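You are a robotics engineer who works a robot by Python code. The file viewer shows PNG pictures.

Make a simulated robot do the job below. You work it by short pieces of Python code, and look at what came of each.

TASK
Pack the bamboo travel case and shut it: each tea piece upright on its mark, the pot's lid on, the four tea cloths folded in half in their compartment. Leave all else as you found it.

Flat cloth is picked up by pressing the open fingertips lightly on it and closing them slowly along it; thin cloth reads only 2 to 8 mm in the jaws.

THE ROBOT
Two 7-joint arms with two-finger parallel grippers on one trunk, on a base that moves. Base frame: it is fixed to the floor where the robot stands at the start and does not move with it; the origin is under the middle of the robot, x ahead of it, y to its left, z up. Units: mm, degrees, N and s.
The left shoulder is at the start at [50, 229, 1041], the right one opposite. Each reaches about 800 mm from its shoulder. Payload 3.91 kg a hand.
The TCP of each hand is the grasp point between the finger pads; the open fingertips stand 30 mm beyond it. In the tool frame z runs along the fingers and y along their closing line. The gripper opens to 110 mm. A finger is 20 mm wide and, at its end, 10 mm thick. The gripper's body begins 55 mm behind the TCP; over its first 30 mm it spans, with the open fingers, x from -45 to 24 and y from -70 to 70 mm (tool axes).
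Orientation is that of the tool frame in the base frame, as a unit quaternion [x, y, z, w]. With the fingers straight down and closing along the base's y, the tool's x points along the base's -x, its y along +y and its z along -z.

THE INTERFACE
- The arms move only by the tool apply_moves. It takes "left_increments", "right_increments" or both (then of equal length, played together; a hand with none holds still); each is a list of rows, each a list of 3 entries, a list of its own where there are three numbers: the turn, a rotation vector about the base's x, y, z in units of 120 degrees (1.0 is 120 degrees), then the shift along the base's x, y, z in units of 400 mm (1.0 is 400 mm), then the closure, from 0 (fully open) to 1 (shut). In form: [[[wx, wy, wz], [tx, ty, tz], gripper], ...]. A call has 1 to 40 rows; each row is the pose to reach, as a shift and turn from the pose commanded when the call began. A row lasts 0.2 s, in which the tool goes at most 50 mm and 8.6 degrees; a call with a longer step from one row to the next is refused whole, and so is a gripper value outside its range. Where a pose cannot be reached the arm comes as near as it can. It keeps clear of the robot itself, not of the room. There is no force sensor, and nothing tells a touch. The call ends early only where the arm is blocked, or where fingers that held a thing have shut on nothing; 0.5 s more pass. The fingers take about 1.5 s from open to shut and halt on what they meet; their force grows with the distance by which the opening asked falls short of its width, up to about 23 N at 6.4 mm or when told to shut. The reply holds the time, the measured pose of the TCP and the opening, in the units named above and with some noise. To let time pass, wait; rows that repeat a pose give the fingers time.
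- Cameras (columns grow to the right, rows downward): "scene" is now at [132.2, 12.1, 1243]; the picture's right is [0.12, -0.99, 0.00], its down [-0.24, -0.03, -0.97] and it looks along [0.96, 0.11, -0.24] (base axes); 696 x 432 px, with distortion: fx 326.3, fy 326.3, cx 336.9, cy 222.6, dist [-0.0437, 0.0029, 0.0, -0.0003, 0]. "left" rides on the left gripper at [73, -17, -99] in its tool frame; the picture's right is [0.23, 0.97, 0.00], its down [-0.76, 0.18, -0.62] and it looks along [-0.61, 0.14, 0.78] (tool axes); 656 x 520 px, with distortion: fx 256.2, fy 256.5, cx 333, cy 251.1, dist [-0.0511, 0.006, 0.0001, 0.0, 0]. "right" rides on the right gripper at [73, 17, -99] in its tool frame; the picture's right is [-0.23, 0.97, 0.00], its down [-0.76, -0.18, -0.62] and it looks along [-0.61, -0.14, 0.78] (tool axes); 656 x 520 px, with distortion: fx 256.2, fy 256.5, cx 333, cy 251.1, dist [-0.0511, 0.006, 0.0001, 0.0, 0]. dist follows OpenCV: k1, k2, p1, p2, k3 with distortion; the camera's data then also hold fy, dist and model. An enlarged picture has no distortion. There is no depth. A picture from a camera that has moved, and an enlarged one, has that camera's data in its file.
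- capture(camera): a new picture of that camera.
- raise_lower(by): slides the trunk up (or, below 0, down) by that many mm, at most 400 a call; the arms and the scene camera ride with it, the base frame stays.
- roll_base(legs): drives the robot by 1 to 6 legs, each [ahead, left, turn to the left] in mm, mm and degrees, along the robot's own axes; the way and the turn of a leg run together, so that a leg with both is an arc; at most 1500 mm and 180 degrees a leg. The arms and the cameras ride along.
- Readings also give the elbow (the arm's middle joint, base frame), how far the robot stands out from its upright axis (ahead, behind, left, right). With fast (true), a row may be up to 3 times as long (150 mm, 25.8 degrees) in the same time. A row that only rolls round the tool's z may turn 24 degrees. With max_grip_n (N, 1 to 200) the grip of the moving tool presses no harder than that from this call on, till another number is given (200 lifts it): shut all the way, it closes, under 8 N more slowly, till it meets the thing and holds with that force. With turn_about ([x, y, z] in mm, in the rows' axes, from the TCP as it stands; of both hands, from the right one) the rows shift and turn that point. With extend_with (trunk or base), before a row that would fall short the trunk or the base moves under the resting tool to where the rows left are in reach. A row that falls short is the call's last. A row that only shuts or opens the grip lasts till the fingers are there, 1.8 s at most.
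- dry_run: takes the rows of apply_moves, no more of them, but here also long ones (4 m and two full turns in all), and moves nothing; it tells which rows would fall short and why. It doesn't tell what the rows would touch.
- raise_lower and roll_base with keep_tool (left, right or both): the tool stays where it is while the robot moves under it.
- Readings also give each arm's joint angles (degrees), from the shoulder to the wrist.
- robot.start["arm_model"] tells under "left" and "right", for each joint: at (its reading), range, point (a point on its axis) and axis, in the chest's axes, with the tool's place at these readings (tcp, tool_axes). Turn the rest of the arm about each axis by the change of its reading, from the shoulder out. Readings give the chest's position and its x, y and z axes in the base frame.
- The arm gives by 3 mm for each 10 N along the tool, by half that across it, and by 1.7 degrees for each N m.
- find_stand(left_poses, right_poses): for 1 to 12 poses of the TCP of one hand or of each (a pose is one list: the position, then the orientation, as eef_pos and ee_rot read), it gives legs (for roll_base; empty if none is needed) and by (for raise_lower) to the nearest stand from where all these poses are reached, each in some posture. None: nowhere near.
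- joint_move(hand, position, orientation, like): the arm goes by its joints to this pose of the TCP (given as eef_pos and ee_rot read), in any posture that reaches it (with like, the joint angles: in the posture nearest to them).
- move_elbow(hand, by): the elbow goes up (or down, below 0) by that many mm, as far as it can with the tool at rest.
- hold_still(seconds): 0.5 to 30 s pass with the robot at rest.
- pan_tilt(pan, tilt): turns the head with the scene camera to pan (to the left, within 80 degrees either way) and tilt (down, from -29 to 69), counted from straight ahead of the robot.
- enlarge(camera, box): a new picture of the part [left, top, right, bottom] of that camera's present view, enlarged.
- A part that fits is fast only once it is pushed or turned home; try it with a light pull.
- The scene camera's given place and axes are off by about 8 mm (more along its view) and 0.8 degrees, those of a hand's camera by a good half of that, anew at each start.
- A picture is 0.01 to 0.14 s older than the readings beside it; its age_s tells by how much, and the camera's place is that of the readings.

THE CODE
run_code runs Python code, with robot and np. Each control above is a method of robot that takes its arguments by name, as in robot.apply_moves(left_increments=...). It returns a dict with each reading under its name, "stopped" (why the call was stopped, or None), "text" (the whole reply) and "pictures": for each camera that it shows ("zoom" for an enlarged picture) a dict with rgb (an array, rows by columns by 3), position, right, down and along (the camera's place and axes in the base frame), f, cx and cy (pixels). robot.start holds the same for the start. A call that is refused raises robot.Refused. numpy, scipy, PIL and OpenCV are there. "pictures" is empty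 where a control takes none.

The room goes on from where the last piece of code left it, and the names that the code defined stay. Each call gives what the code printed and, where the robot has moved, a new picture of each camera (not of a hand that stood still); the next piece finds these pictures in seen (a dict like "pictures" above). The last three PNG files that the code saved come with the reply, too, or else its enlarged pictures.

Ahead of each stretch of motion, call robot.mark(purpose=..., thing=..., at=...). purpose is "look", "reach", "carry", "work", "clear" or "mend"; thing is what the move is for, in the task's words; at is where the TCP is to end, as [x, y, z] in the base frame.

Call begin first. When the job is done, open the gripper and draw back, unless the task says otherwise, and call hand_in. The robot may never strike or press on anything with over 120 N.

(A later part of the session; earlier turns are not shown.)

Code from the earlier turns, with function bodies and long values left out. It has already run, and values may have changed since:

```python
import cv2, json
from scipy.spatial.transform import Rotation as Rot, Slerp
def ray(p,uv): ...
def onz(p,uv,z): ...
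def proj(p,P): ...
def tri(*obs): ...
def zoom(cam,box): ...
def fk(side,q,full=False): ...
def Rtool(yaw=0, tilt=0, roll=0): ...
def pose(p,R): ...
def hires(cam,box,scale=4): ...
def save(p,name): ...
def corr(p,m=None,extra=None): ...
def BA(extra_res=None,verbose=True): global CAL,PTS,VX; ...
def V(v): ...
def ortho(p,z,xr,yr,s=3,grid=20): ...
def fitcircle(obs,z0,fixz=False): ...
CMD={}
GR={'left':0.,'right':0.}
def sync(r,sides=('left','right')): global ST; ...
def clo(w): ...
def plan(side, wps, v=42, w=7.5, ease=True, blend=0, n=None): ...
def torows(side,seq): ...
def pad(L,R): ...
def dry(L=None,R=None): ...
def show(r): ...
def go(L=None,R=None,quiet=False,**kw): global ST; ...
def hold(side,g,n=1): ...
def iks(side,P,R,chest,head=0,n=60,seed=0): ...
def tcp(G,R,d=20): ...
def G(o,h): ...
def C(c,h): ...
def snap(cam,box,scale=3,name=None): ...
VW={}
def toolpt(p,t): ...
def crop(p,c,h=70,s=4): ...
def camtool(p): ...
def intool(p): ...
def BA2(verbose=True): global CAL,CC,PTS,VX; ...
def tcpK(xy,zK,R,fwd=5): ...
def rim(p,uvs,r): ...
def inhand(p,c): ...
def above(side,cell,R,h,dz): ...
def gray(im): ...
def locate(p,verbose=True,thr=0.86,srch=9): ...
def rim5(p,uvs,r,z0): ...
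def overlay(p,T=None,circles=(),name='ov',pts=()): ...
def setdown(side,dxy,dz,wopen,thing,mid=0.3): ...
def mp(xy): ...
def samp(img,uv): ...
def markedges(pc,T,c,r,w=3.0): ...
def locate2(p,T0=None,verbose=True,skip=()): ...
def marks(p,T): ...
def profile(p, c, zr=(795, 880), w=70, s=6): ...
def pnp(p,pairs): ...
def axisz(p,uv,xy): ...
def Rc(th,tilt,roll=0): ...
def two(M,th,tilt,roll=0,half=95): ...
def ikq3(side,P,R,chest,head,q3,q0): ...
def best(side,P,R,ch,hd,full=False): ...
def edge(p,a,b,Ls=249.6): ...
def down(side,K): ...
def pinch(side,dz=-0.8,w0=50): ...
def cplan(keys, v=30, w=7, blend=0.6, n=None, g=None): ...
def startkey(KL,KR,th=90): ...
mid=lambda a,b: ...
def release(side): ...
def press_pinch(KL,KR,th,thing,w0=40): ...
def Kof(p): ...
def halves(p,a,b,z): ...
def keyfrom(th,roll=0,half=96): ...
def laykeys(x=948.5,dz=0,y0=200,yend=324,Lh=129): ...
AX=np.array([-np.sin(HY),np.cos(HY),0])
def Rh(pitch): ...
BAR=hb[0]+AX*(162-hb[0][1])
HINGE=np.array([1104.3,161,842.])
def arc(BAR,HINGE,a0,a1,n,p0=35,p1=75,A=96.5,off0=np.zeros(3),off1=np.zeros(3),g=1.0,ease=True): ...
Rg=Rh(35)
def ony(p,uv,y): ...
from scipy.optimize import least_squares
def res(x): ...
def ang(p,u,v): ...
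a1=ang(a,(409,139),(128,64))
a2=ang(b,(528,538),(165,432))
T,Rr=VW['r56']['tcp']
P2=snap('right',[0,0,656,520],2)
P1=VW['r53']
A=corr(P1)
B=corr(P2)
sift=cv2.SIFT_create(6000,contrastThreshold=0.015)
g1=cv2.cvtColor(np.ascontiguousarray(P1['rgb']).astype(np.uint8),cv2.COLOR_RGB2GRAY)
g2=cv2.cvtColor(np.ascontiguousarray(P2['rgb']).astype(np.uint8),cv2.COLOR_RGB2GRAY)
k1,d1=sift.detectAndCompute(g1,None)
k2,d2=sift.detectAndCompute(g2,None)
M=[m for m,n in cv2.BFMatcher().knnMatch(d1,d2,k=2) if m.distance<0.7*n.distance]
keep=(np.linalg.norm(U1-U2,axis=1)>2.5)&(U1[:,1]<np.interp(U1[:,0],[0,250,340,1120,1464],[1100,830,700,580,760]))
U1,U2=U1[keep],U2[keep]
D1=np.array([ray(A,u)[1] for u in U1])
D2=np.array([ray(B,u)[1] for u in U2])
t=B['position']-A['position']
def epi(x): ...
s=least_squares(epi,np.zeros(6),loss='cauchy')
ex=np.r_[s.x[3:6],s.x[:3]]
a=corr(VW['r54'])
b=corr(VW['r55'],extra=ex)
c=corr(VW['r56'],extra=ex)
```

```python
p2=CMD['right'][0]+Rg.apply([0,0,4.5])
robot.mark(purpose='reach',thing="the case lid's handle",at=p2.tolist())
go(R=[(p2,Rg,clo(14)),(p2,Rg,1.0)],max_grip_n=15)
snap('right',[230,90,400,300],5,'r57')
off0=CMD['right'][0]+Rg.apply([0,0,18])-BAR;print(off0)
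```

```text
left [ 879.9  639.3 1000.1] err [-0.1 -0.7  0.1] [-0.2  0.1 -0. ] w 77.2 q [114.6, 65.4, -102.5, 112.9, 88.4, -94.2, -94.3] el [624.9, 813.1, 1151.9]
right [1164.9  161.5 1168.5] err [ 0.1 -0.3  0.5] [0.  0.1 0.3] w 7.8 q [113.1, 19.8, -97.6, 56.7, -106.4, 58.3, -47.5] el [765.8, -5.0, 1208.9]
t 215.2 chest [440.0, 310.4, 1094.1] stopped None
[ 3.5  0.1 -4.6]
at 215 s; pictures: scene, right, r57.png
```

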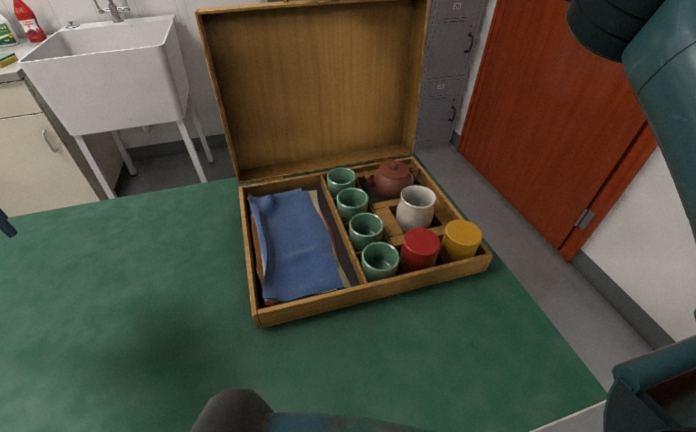

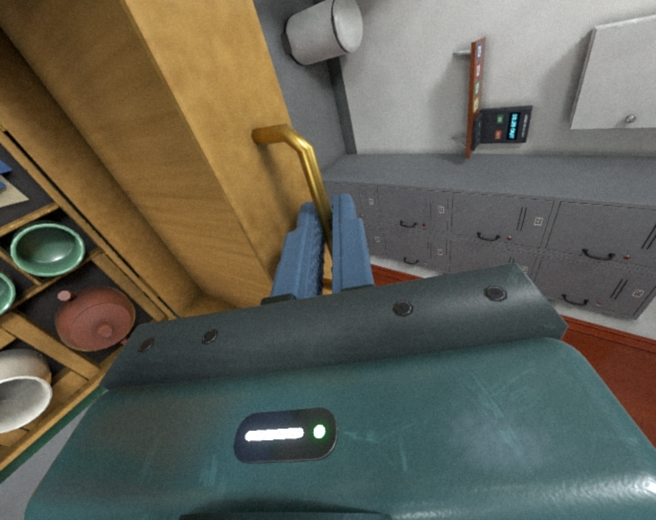

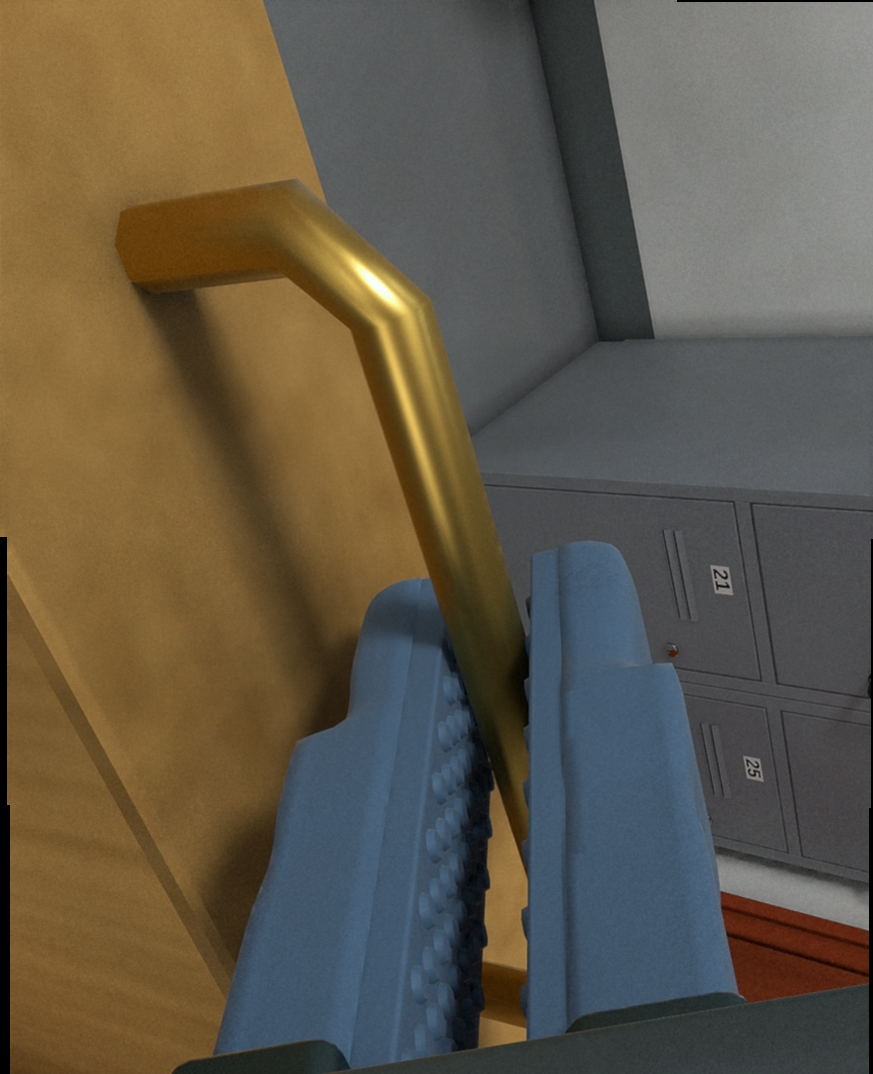

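```python
off1=np.array([2,1,-3.])
W=arc(BAR,HINGE,0,50,11,off0=off0,off1=off1,g=1.0)
print([np.round(w[0]).tolist() for w in W])
robot.mark(purpose='work',thing="the case's lid",at=W[-1][0].tolist())
go(R=W)
snap('right',[230,90,400,300],5,'r58')
snap('scene',[170,0,560,350],3,'s58')
```

```text
[[1154.0, 162.0, 1171.0], [1132.0, 161.0, 1174.0], [1101.0, 161.0, 1177.0], [1069.0, 160.0, 1177.0], [1038.0, 160.0, 1174.0], [1007.0, 159.0, 1167.0], [977.0, 159.0, 1158.0], [948.0, 158.0, 1145.0], [921.0, 158.0, 1130.0], [905.0, 157.0, 1120.0], [898.0, 157.0, 1114.0]]
left [880.9 639.4 999.7] err [ 0.9 -0.6 -0.3] [-0.2  0.1 -0. ] w 77.2 q [114.6, 65.4, -102.5, 113.0, 88.3, -94.1, -94.3] el [624.9, 813.1, 1151.9]
right [ 898.5  156.7 1113. ] err [ 0.8 -0.4 -1. ] [ 0.1  0.1 -0.1] w 7.8 q [126.1, 44.8, -96.7, 116.4, -90.9, 84.0, -19.2] el [680.9, -123.0, 1231.0]
t 217.9 chest [440.9, 310.6, 1094.8] stopped None
at 218 s; pictures: scene, right, r58.png, s58.png
```

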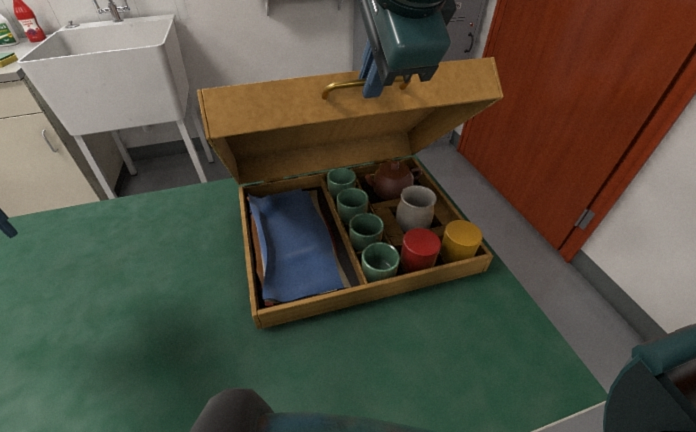

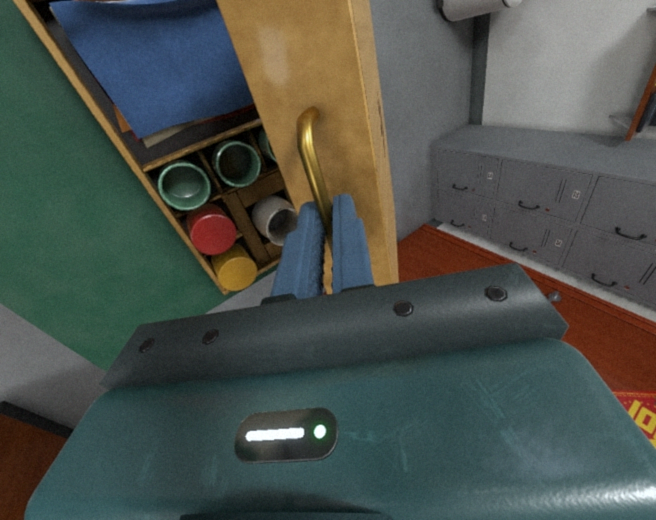

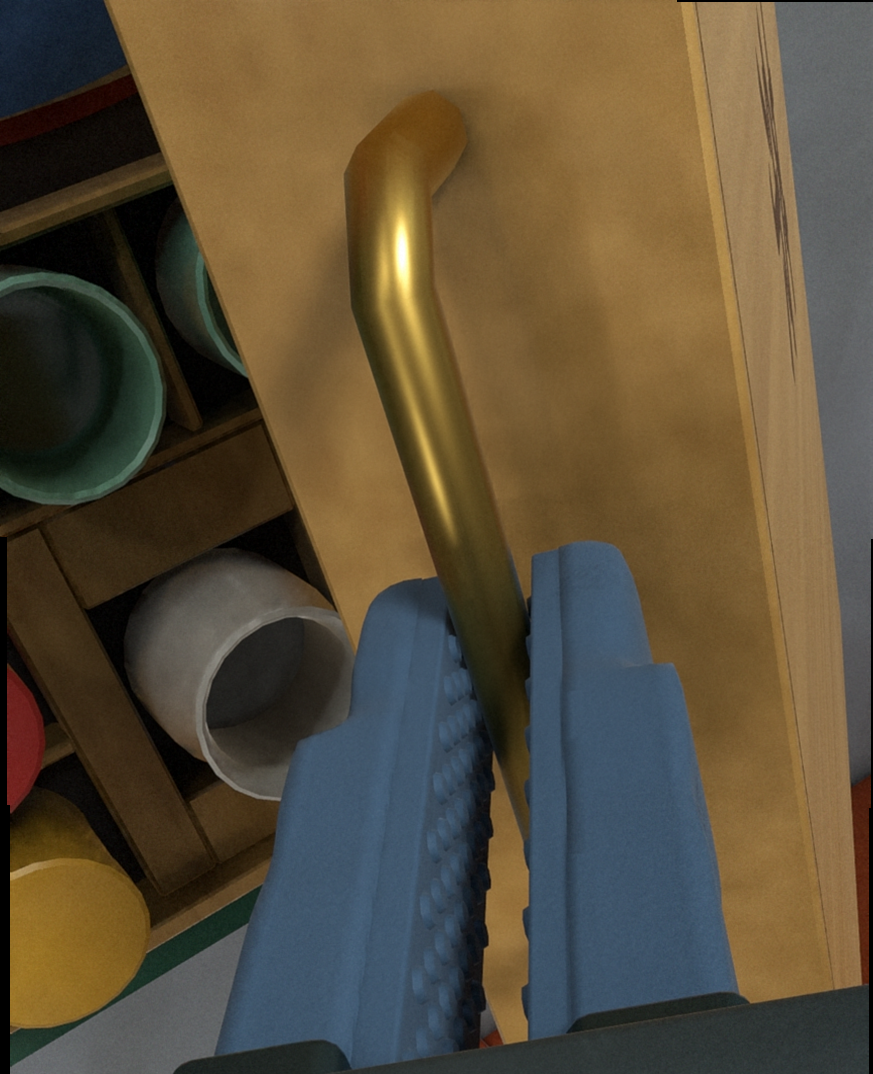

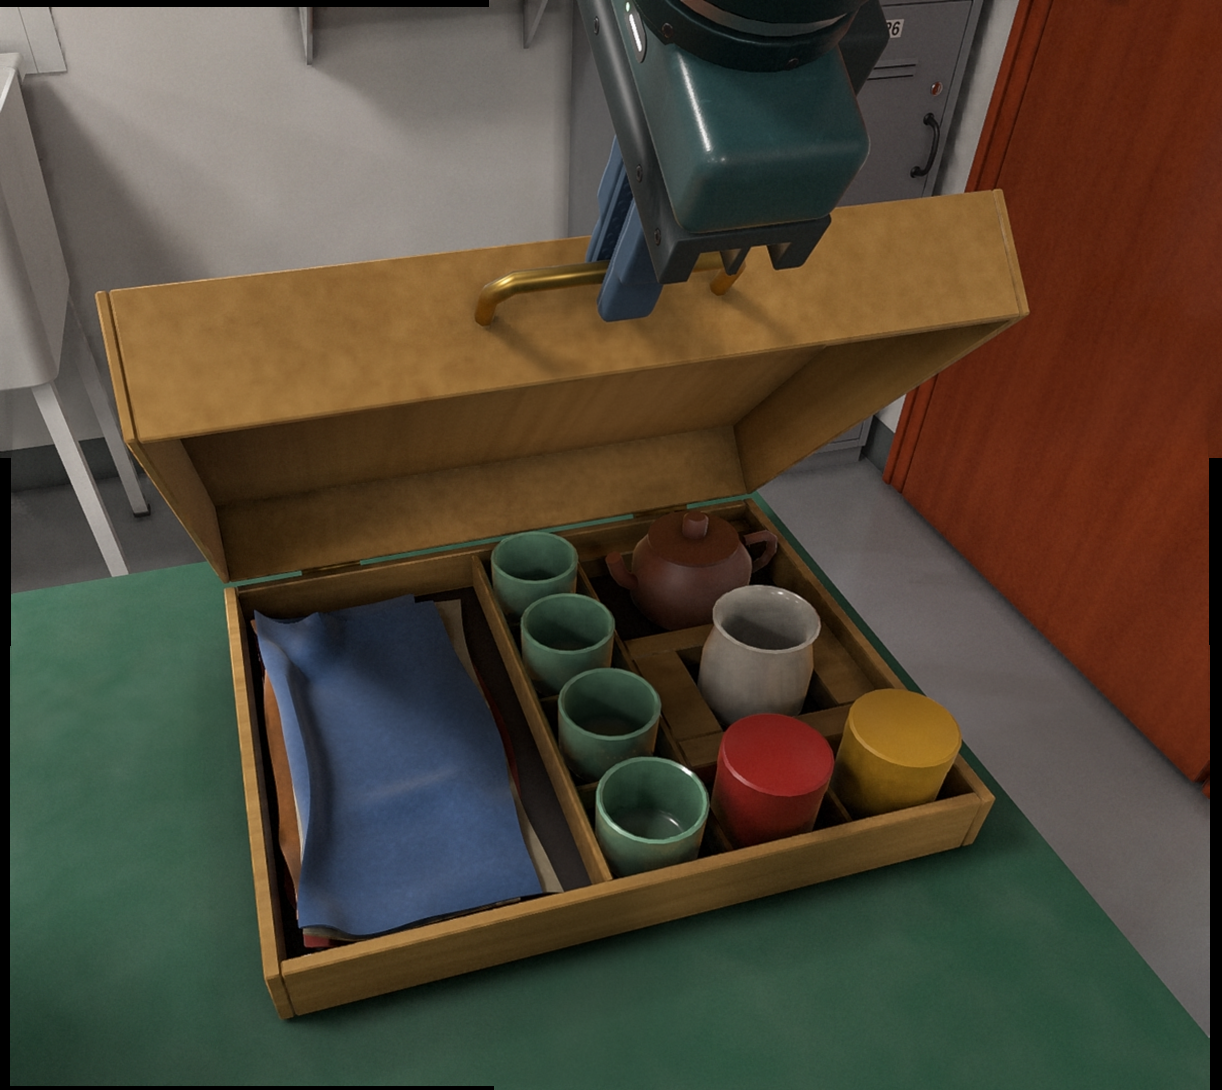

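```python
W=arc(BAR,HINGE,50,88,9,off0=off0,off1=off1,g=1.0)
print([np.round(w[0]).tolist() for w in W])
robot.mark(purpose='work',thing="the case's lid",at=W[-1][0].tolist())
go(R=W)
snap('right',[130,0,460,330],3,'r59')
snap('scene',[200,130,530,350],4,'s59')
```

```text
[[889.0, 157.0, 1107.0], [873.0, 157.0, 1093.0], [852.0, 156.0, 1071.0], [833.0, 156.0, 1047.0], [816.0, 156.0, 1021.0], [802.0, 156.0, 994.0], [791.0, 155.0, 966.0], [786.0, 155.0, 948.0], [783.0, 155.0, 939.0]]
left [ 879.8  639.3 1000.2] err [-0.2 -0.7  0.2] [-0.2  0.  -0. ] w 77.2 q [114.6, 65.4, -102.5, 113.0, 88.3, -94.1, -94.3] el [624.9, 813.1, 1151.9]
right [782.2 154.7 938.4] err [-1.  -0.6 -0.5] [0.1 0.2 0.1] w 7.8 q [112.7, 49.3, -107.3, 140.4, -99.1, 78.5, 0.6] el [693.1, -141.1, 1173.1]
t 220.0 chest [439.9, 310.4, 1094.5] stopped None
at 220 s; pictures: scene, right, r59.png, s59.png
```

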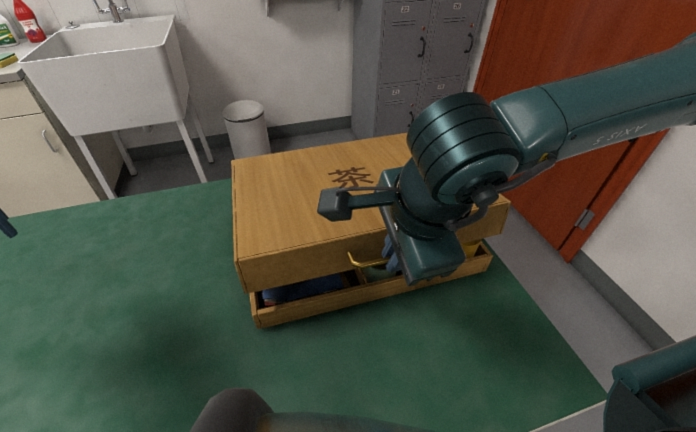

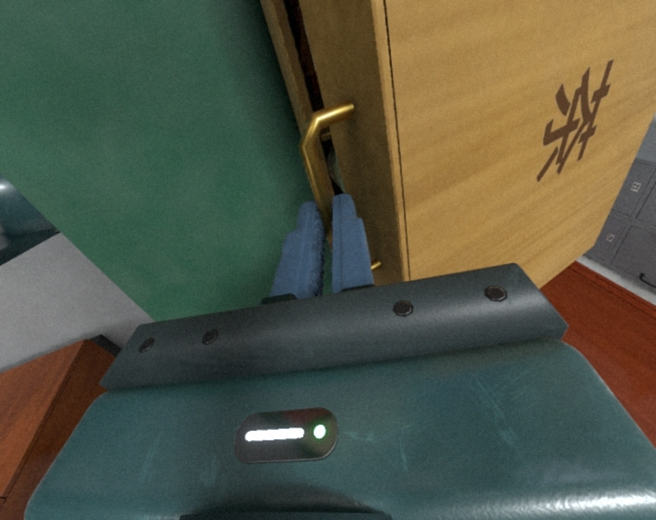

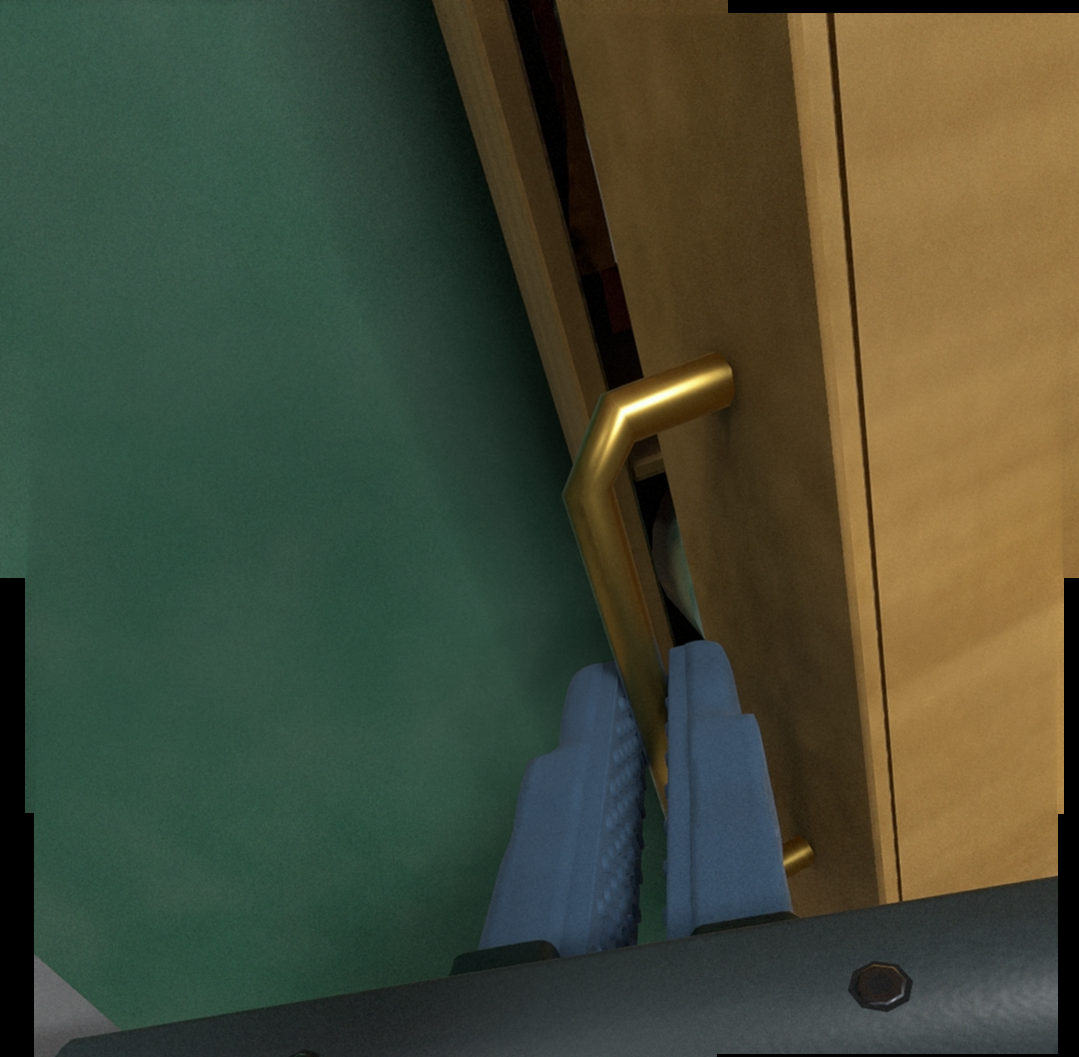

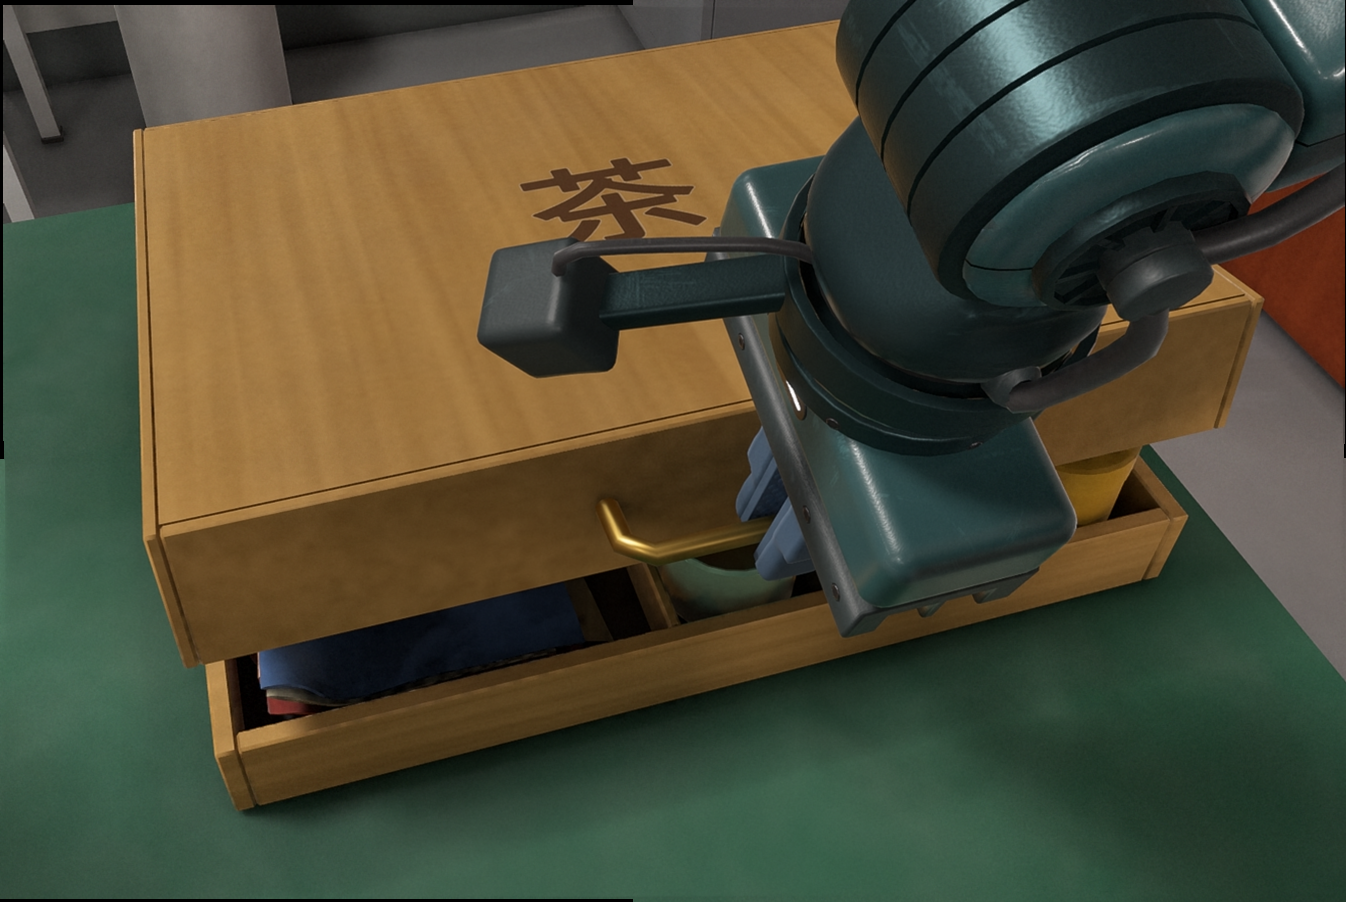

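```python
q=corr(VW['s59'])
def height(q,uv_low,uv_up,z0=841.3):
    o,d=ray(q,uv_low);P=o+d*(z0-o[2])/d[2]
    def f(a):
        h=HINGE+AX*((P-HINGE)@AX)
        X=h+Rot.from_rotvec(np.radians(a[0])*AX).apply(P-h)
        return proj(q,[X])[0]-uv_up
    s=least_squares(f,[8.]);return P,s.x,s.fun,np.radians(s.x)*298
print(height(q,(222,761),(186,667)));print(height(q,(1186,517),(1222,427)))
```

```text
(array([800.1, 344. , 841.3]), array([9.8]), array([ 3.9, -1.2]), array([51.]))
(array([809.2, -32.6, 841.3]), array([9.2]), array([0.1, 0. ]), array([47.8]))
at 220 s; pictures: none, as the robot has not moved
```

```python
angs=[89.2,91.2,93.2,94.8,96.0,96.8,97.2]
W=[arc(BAR,HINGE,88,a,1,off0=off0,off1=off1,g=1.0,ease=False)[0] for a in angs]
print([np.round(w[0]).tolist() for w in W])
robot.mark(purpose='work',thing="the case's lid",at=W[-1][0].tolist())
go(R=W)
snap('right',[130,0,460,330],3,'r60')
snap('scene',[200,150,530,350],4,'s60')
```

```text
[[782.0, 155.0, 932.0], [779.0, 155.0, 921.0], [778.0, 155.0, 910.0], [776.0, 155.0, 901.0], [776.0, 155.0, 894.0], [775.0, 155.0, 890.0], [775.0, 155.0, 888.0]]
left [ 879.7  639.5 1000.3] err [-0.3 -0.5  0.3] [-0.2  0.  -0. ] w 77.2 q [114.6, 65.4, -102.5, 113.0, 88.3, -94.1, -94.3] el [624.9, 813.1, 1151.9]
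right [774.7 154.8 888.9] err [-0.3 -0.5  1.4] [ 0.   0.2 -0. ] w 7.8 q [105.4, 48.1, -111.5, 139.6, -105.8, 76.0, 2.4] el [705.9, -136.8, 1146.1]
t 221.9 chest [439.8, 310.6, 1094.7] stopped None
at 222 s; pictures: scene, right, r60.png, s60.png
```

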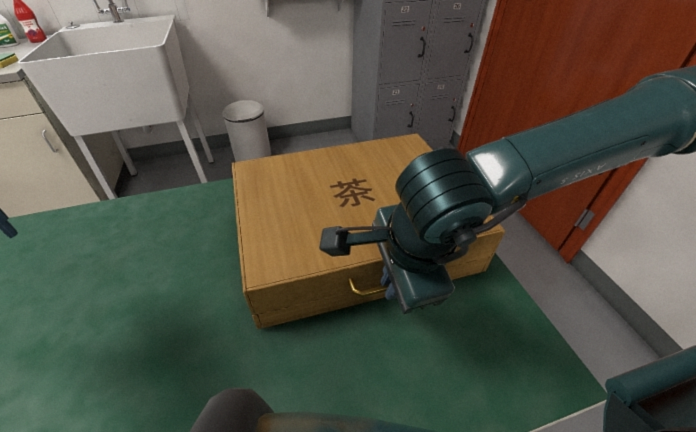

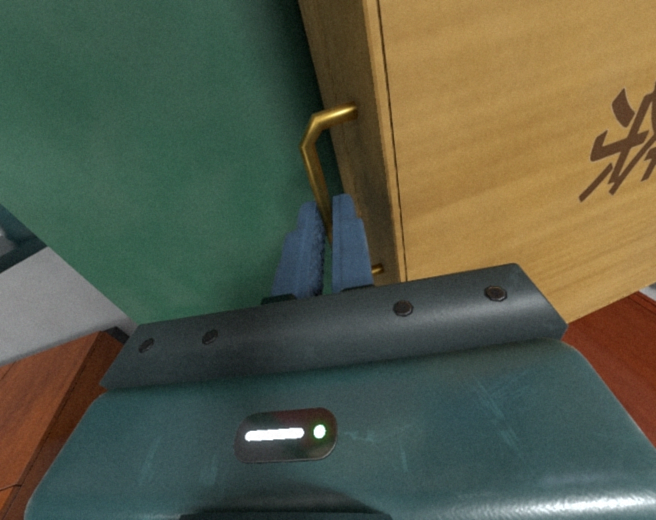

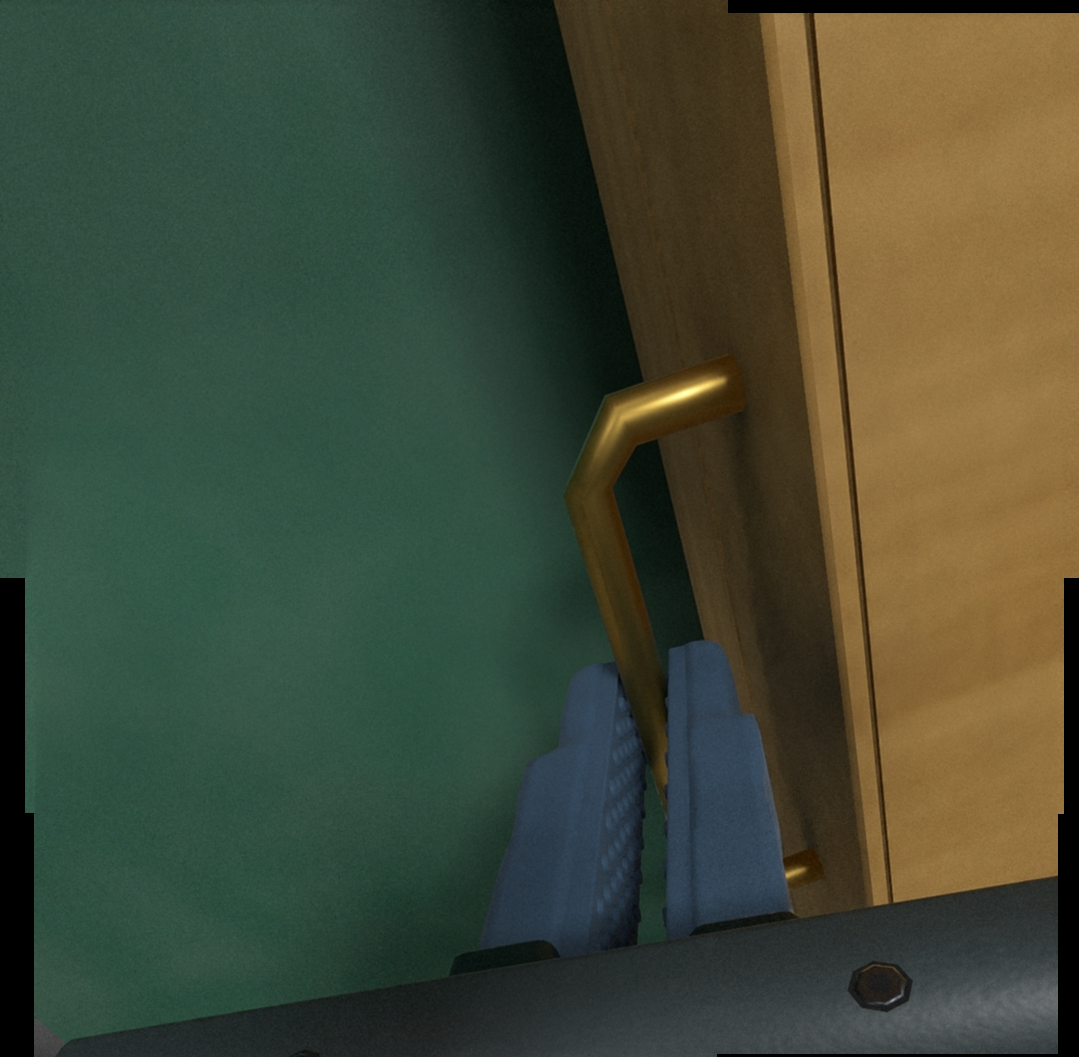

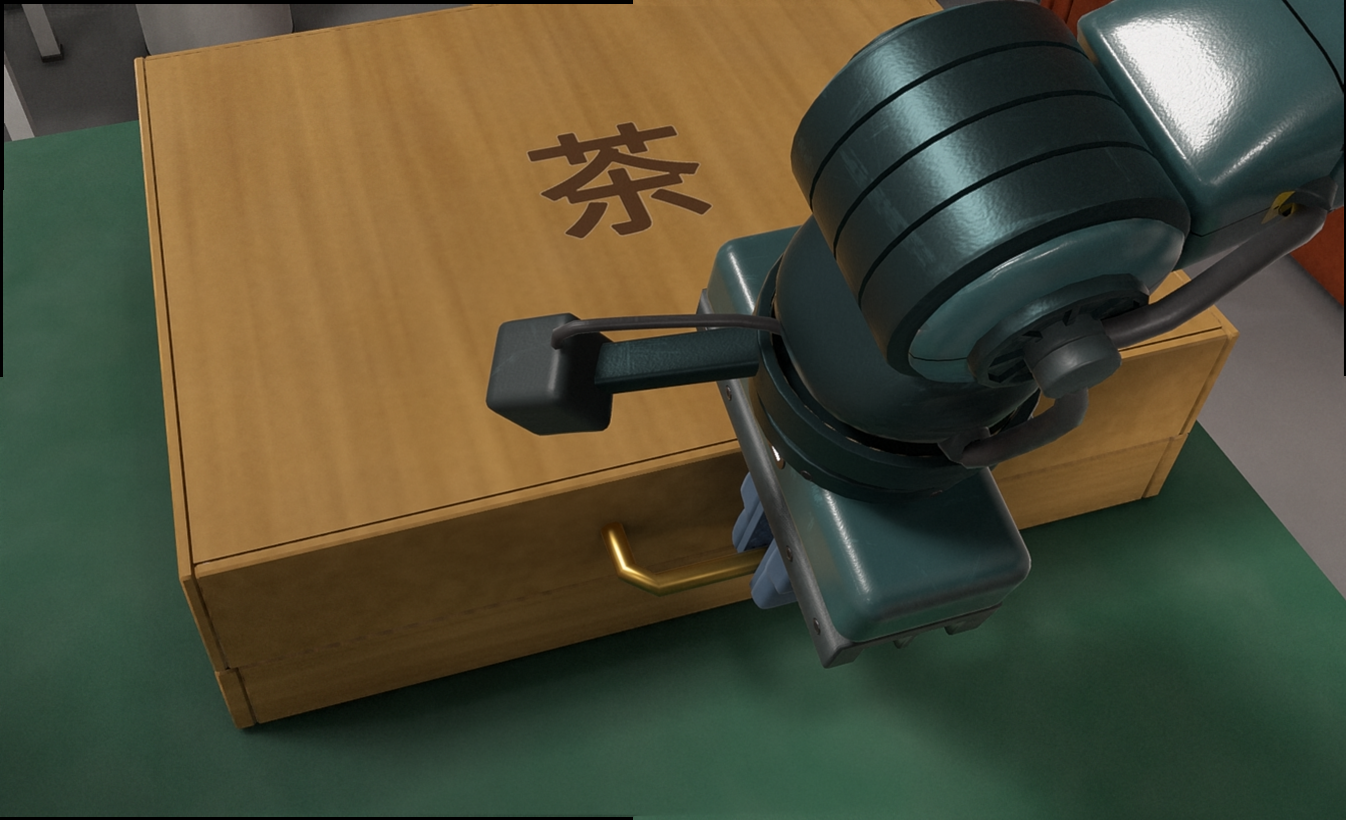

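```python
P0,R0=CMD['right']
pa=P0-R0.apply([0,0,55]);pb=np.array([765,110,1010.]);pc=np.array([790,-40,1060.])
Wopen=[(P0,R0,clo(18))]
GRs=GR['right'];GR['right']=clo(18)
W=plan('right',[(pa,R0,clo(18)),(pb,R0,clo(45)),(pc,R0,0.0)],v=36,blend=0.7)
GR['right']=GRs
print([(np.round(w[0]).tolist(),round(w[2],2)) for w in W])
d=dry(None,Wopen+W)
```

```text
[([771.0, 155.0, 905.0], 0.84), ([763.0, 152.0, 938.0], 0.84), ([763.0, 137.0, 968.0], 0.74), ([764.0, 117.0, 997.0], 0.63), ([768.0, 90.0, 1016.0], 0.51), ([774.0, 57.0, 1028.0], 0.38), ([779.0, 24.0, 1039.0], 0.25), ([785.0, -9.0, 1050.0], 0.12), ([788.0, -30.0, 1057.0], 0.04), ([790.0, -40.0, 1060.0], 0.0)]
every row is in reach
at 222 s; pictures: scene
```

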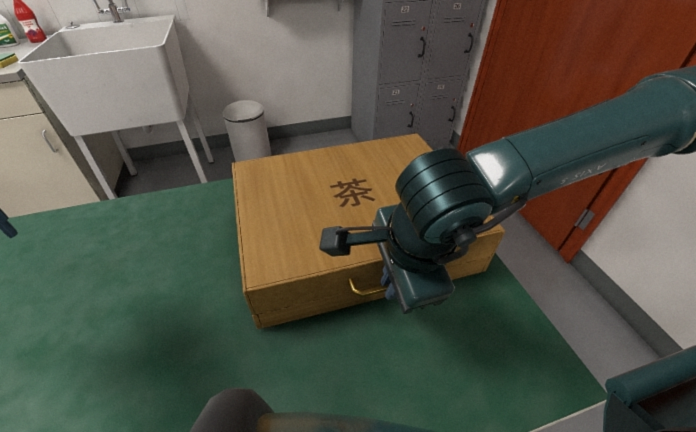

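```python
robot.mark(purpose='clear',thing="the case lid's handle",at=pc.tolist())
r=go(R=Wopen,quiet=True)
wkey=[k for k in r if k.startswith('right') and ('open' in k or 'grip' in k or 'width' in k)]
print({k:r[k] for k in wkey})
assert float(np.ravel(r[wkey[0]])[0])>13, 'not open'
go(R=W)
snap('scene',[200,110,530,350],4,'s61')
snap('right',[0,0,656,520],2,'r61')
```

```text
{'right_gripper_width': 17.9}
left [ 879.9  639.5 1000.1] err [-0.1 -0.5  0.1] [-0.2  0.1 -0. ] w 77.2 q [114.5, 65.4, -102.5, 113.0, 88.3, -94.1, -94.3] el [624.9, 813.1, 1151.9]
right [ 790.   -40.3 1060.1] err [ 0.  -0.3  0.1] [-0.   0.2  0.3] w 110.0 q [125.0, 83.7, -94.6, 125.0, -78.8, 101.3, -48.9] el [536.1, -224.0, 1124.9]
t 224.8 chest [440.0, 310.6, 1095.0] stopped None
at 225 s; pictures: scene, right, s61.png, r61.png
```

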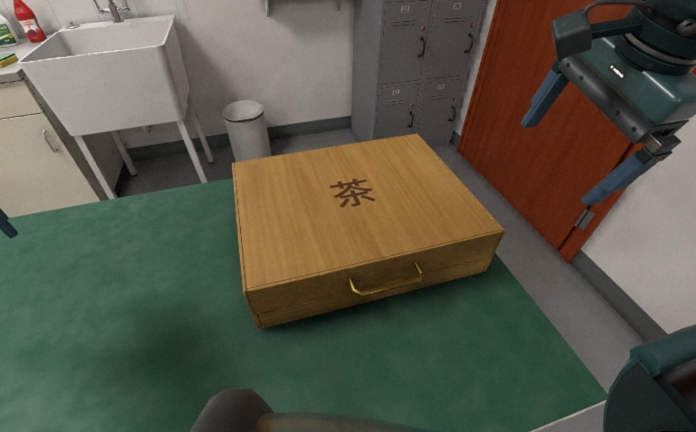

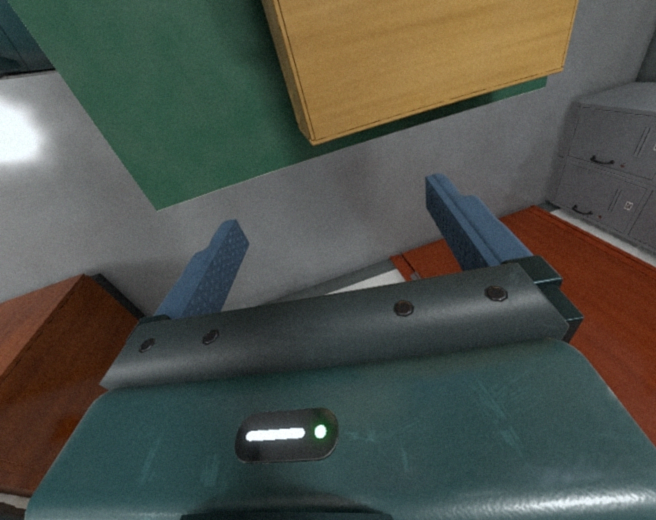

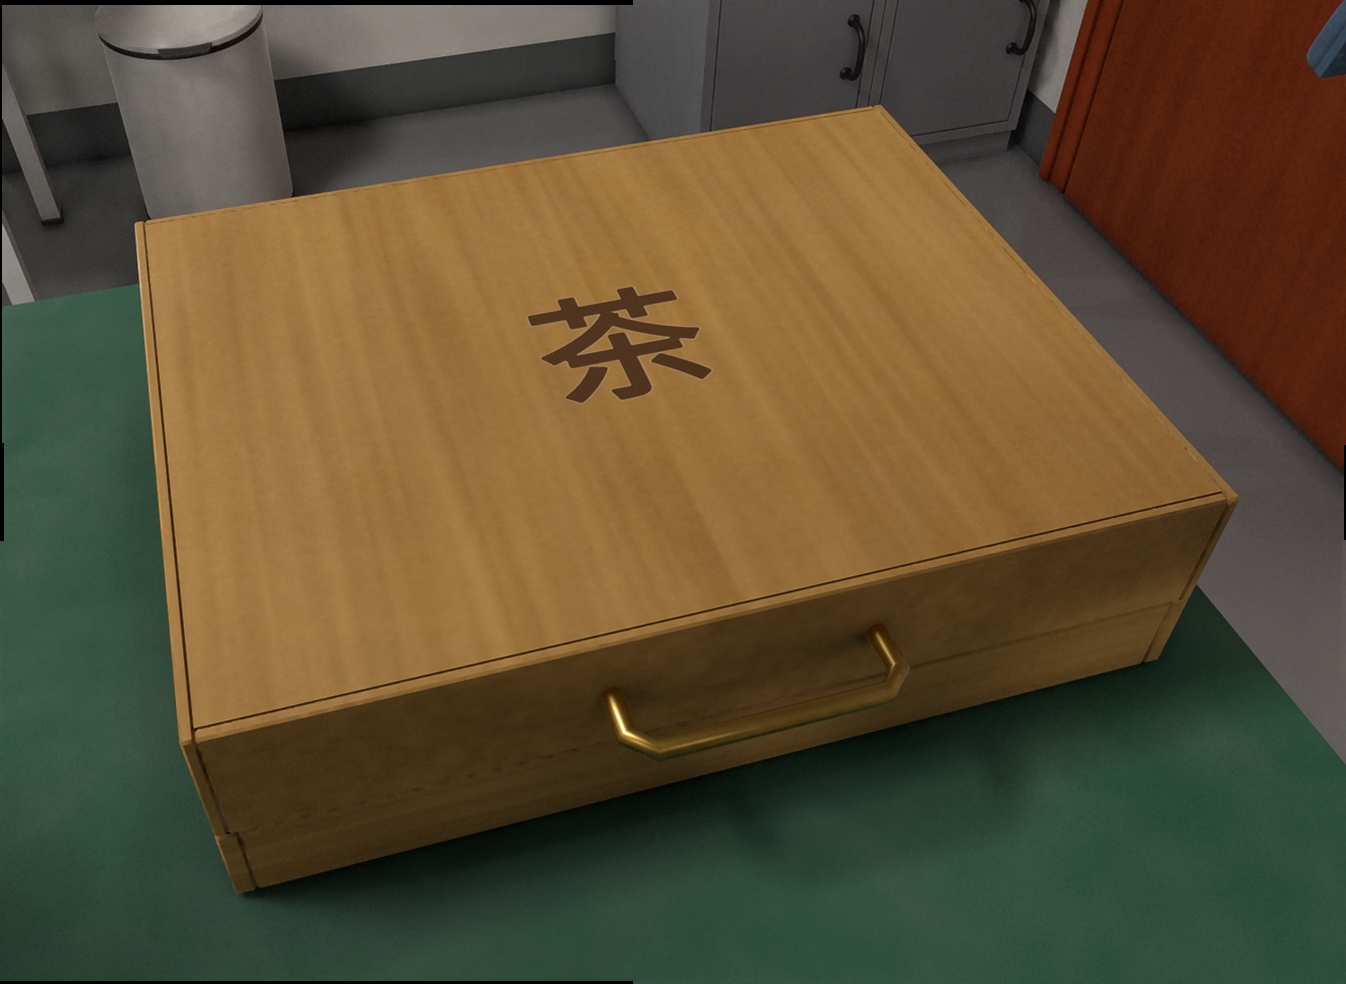

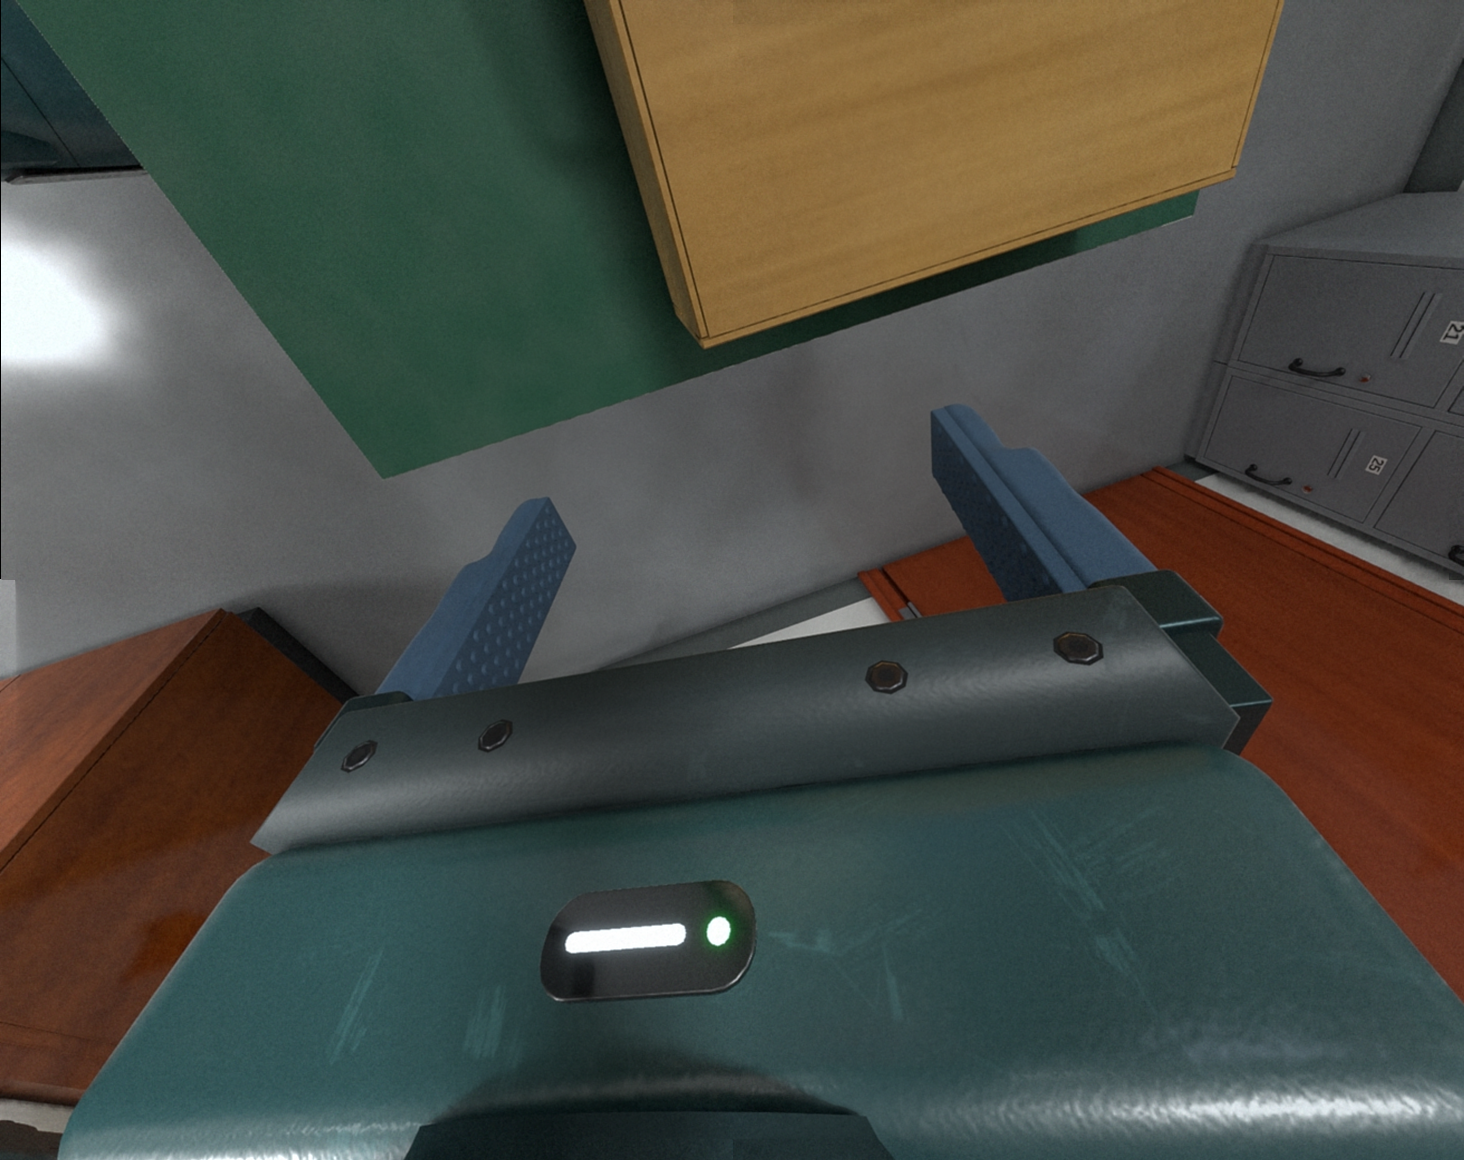

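```python
snap('left',[0,0,656,520],2,'l62')
snap('scene',[0,0,696,432],2,'s62')
```

```text
at 225 s; pictures: l62.png, s62.png
```

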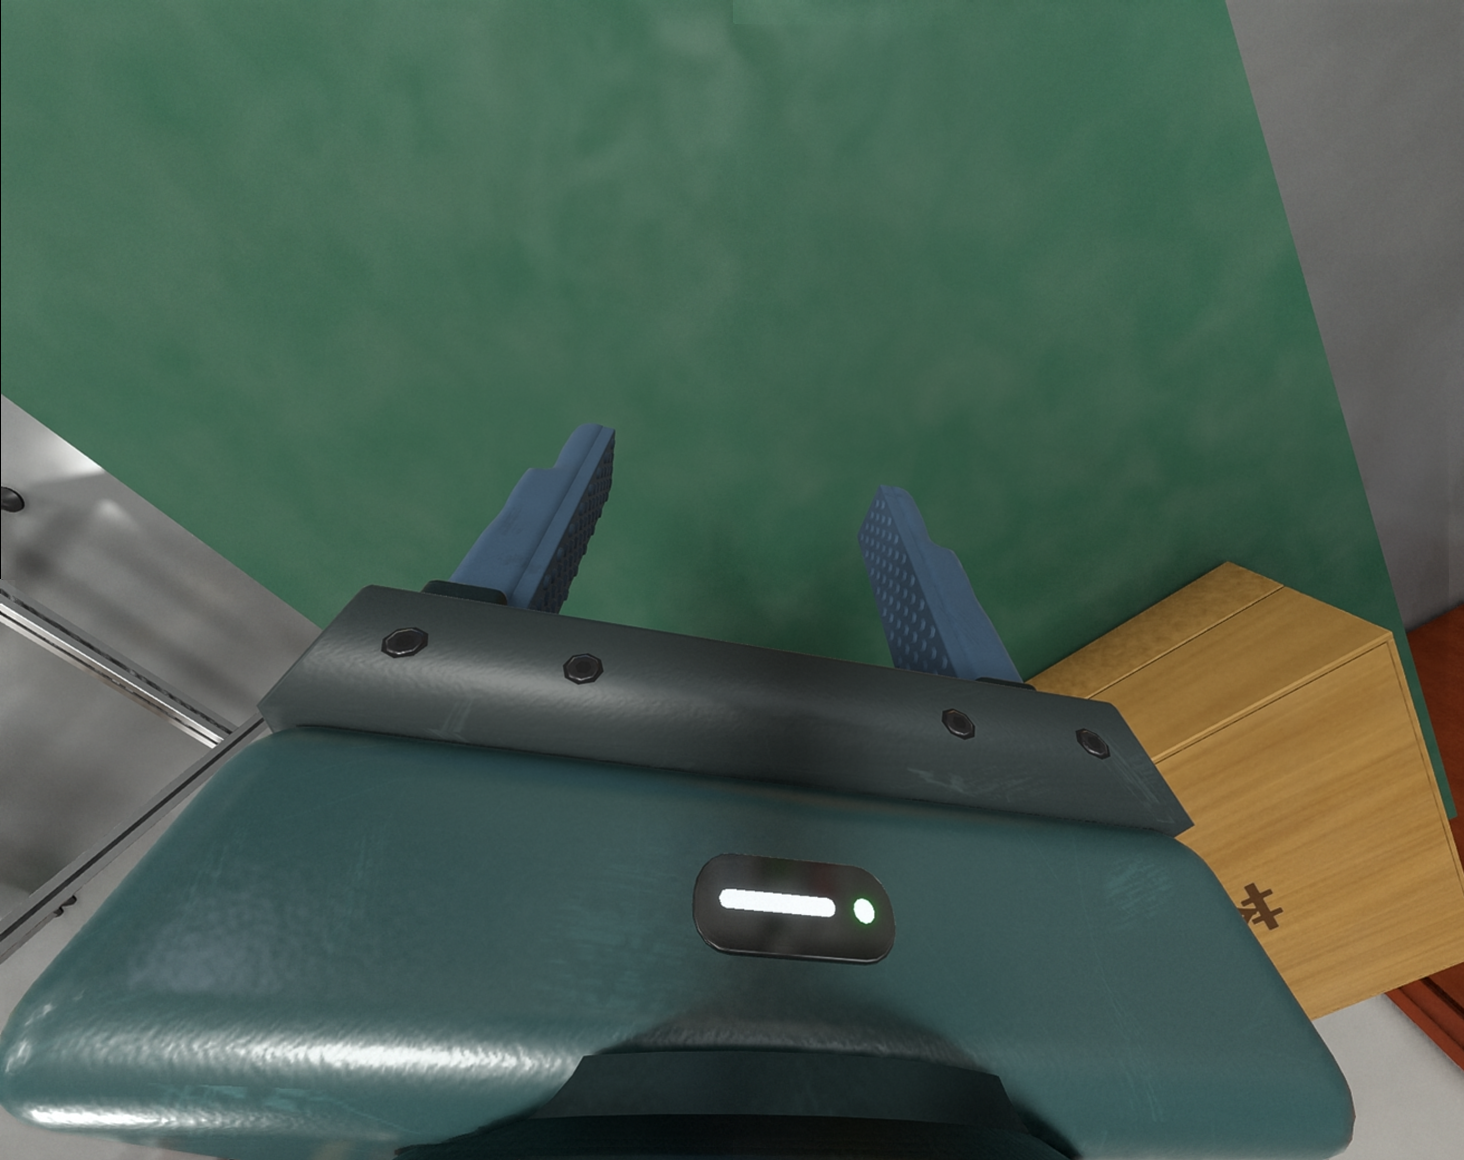

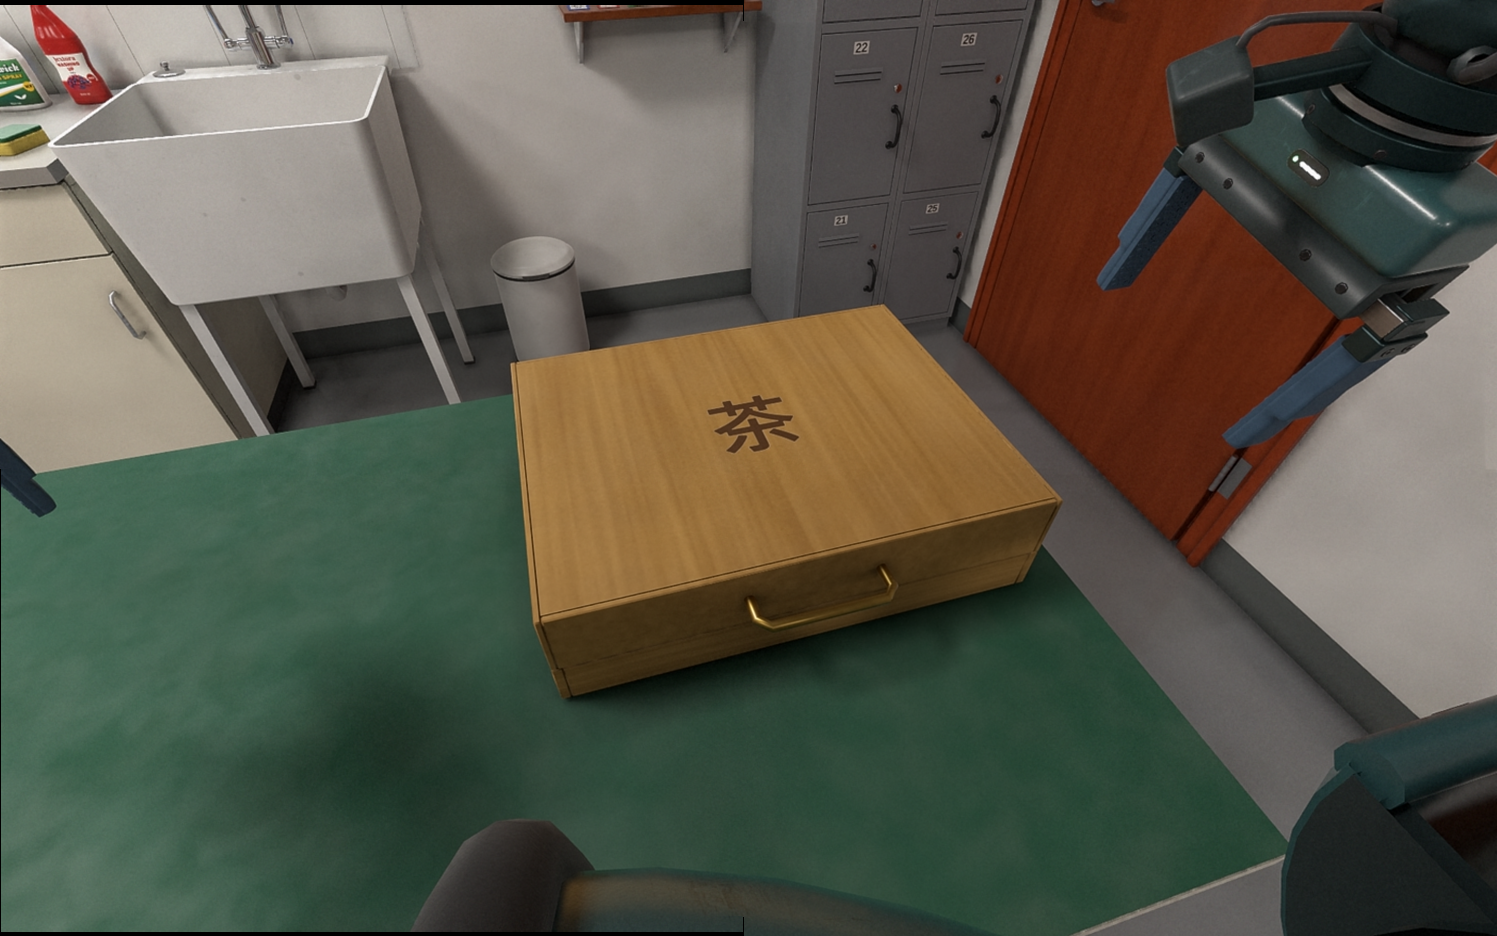

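Request:
hand_in()

```text
Handed in.
```

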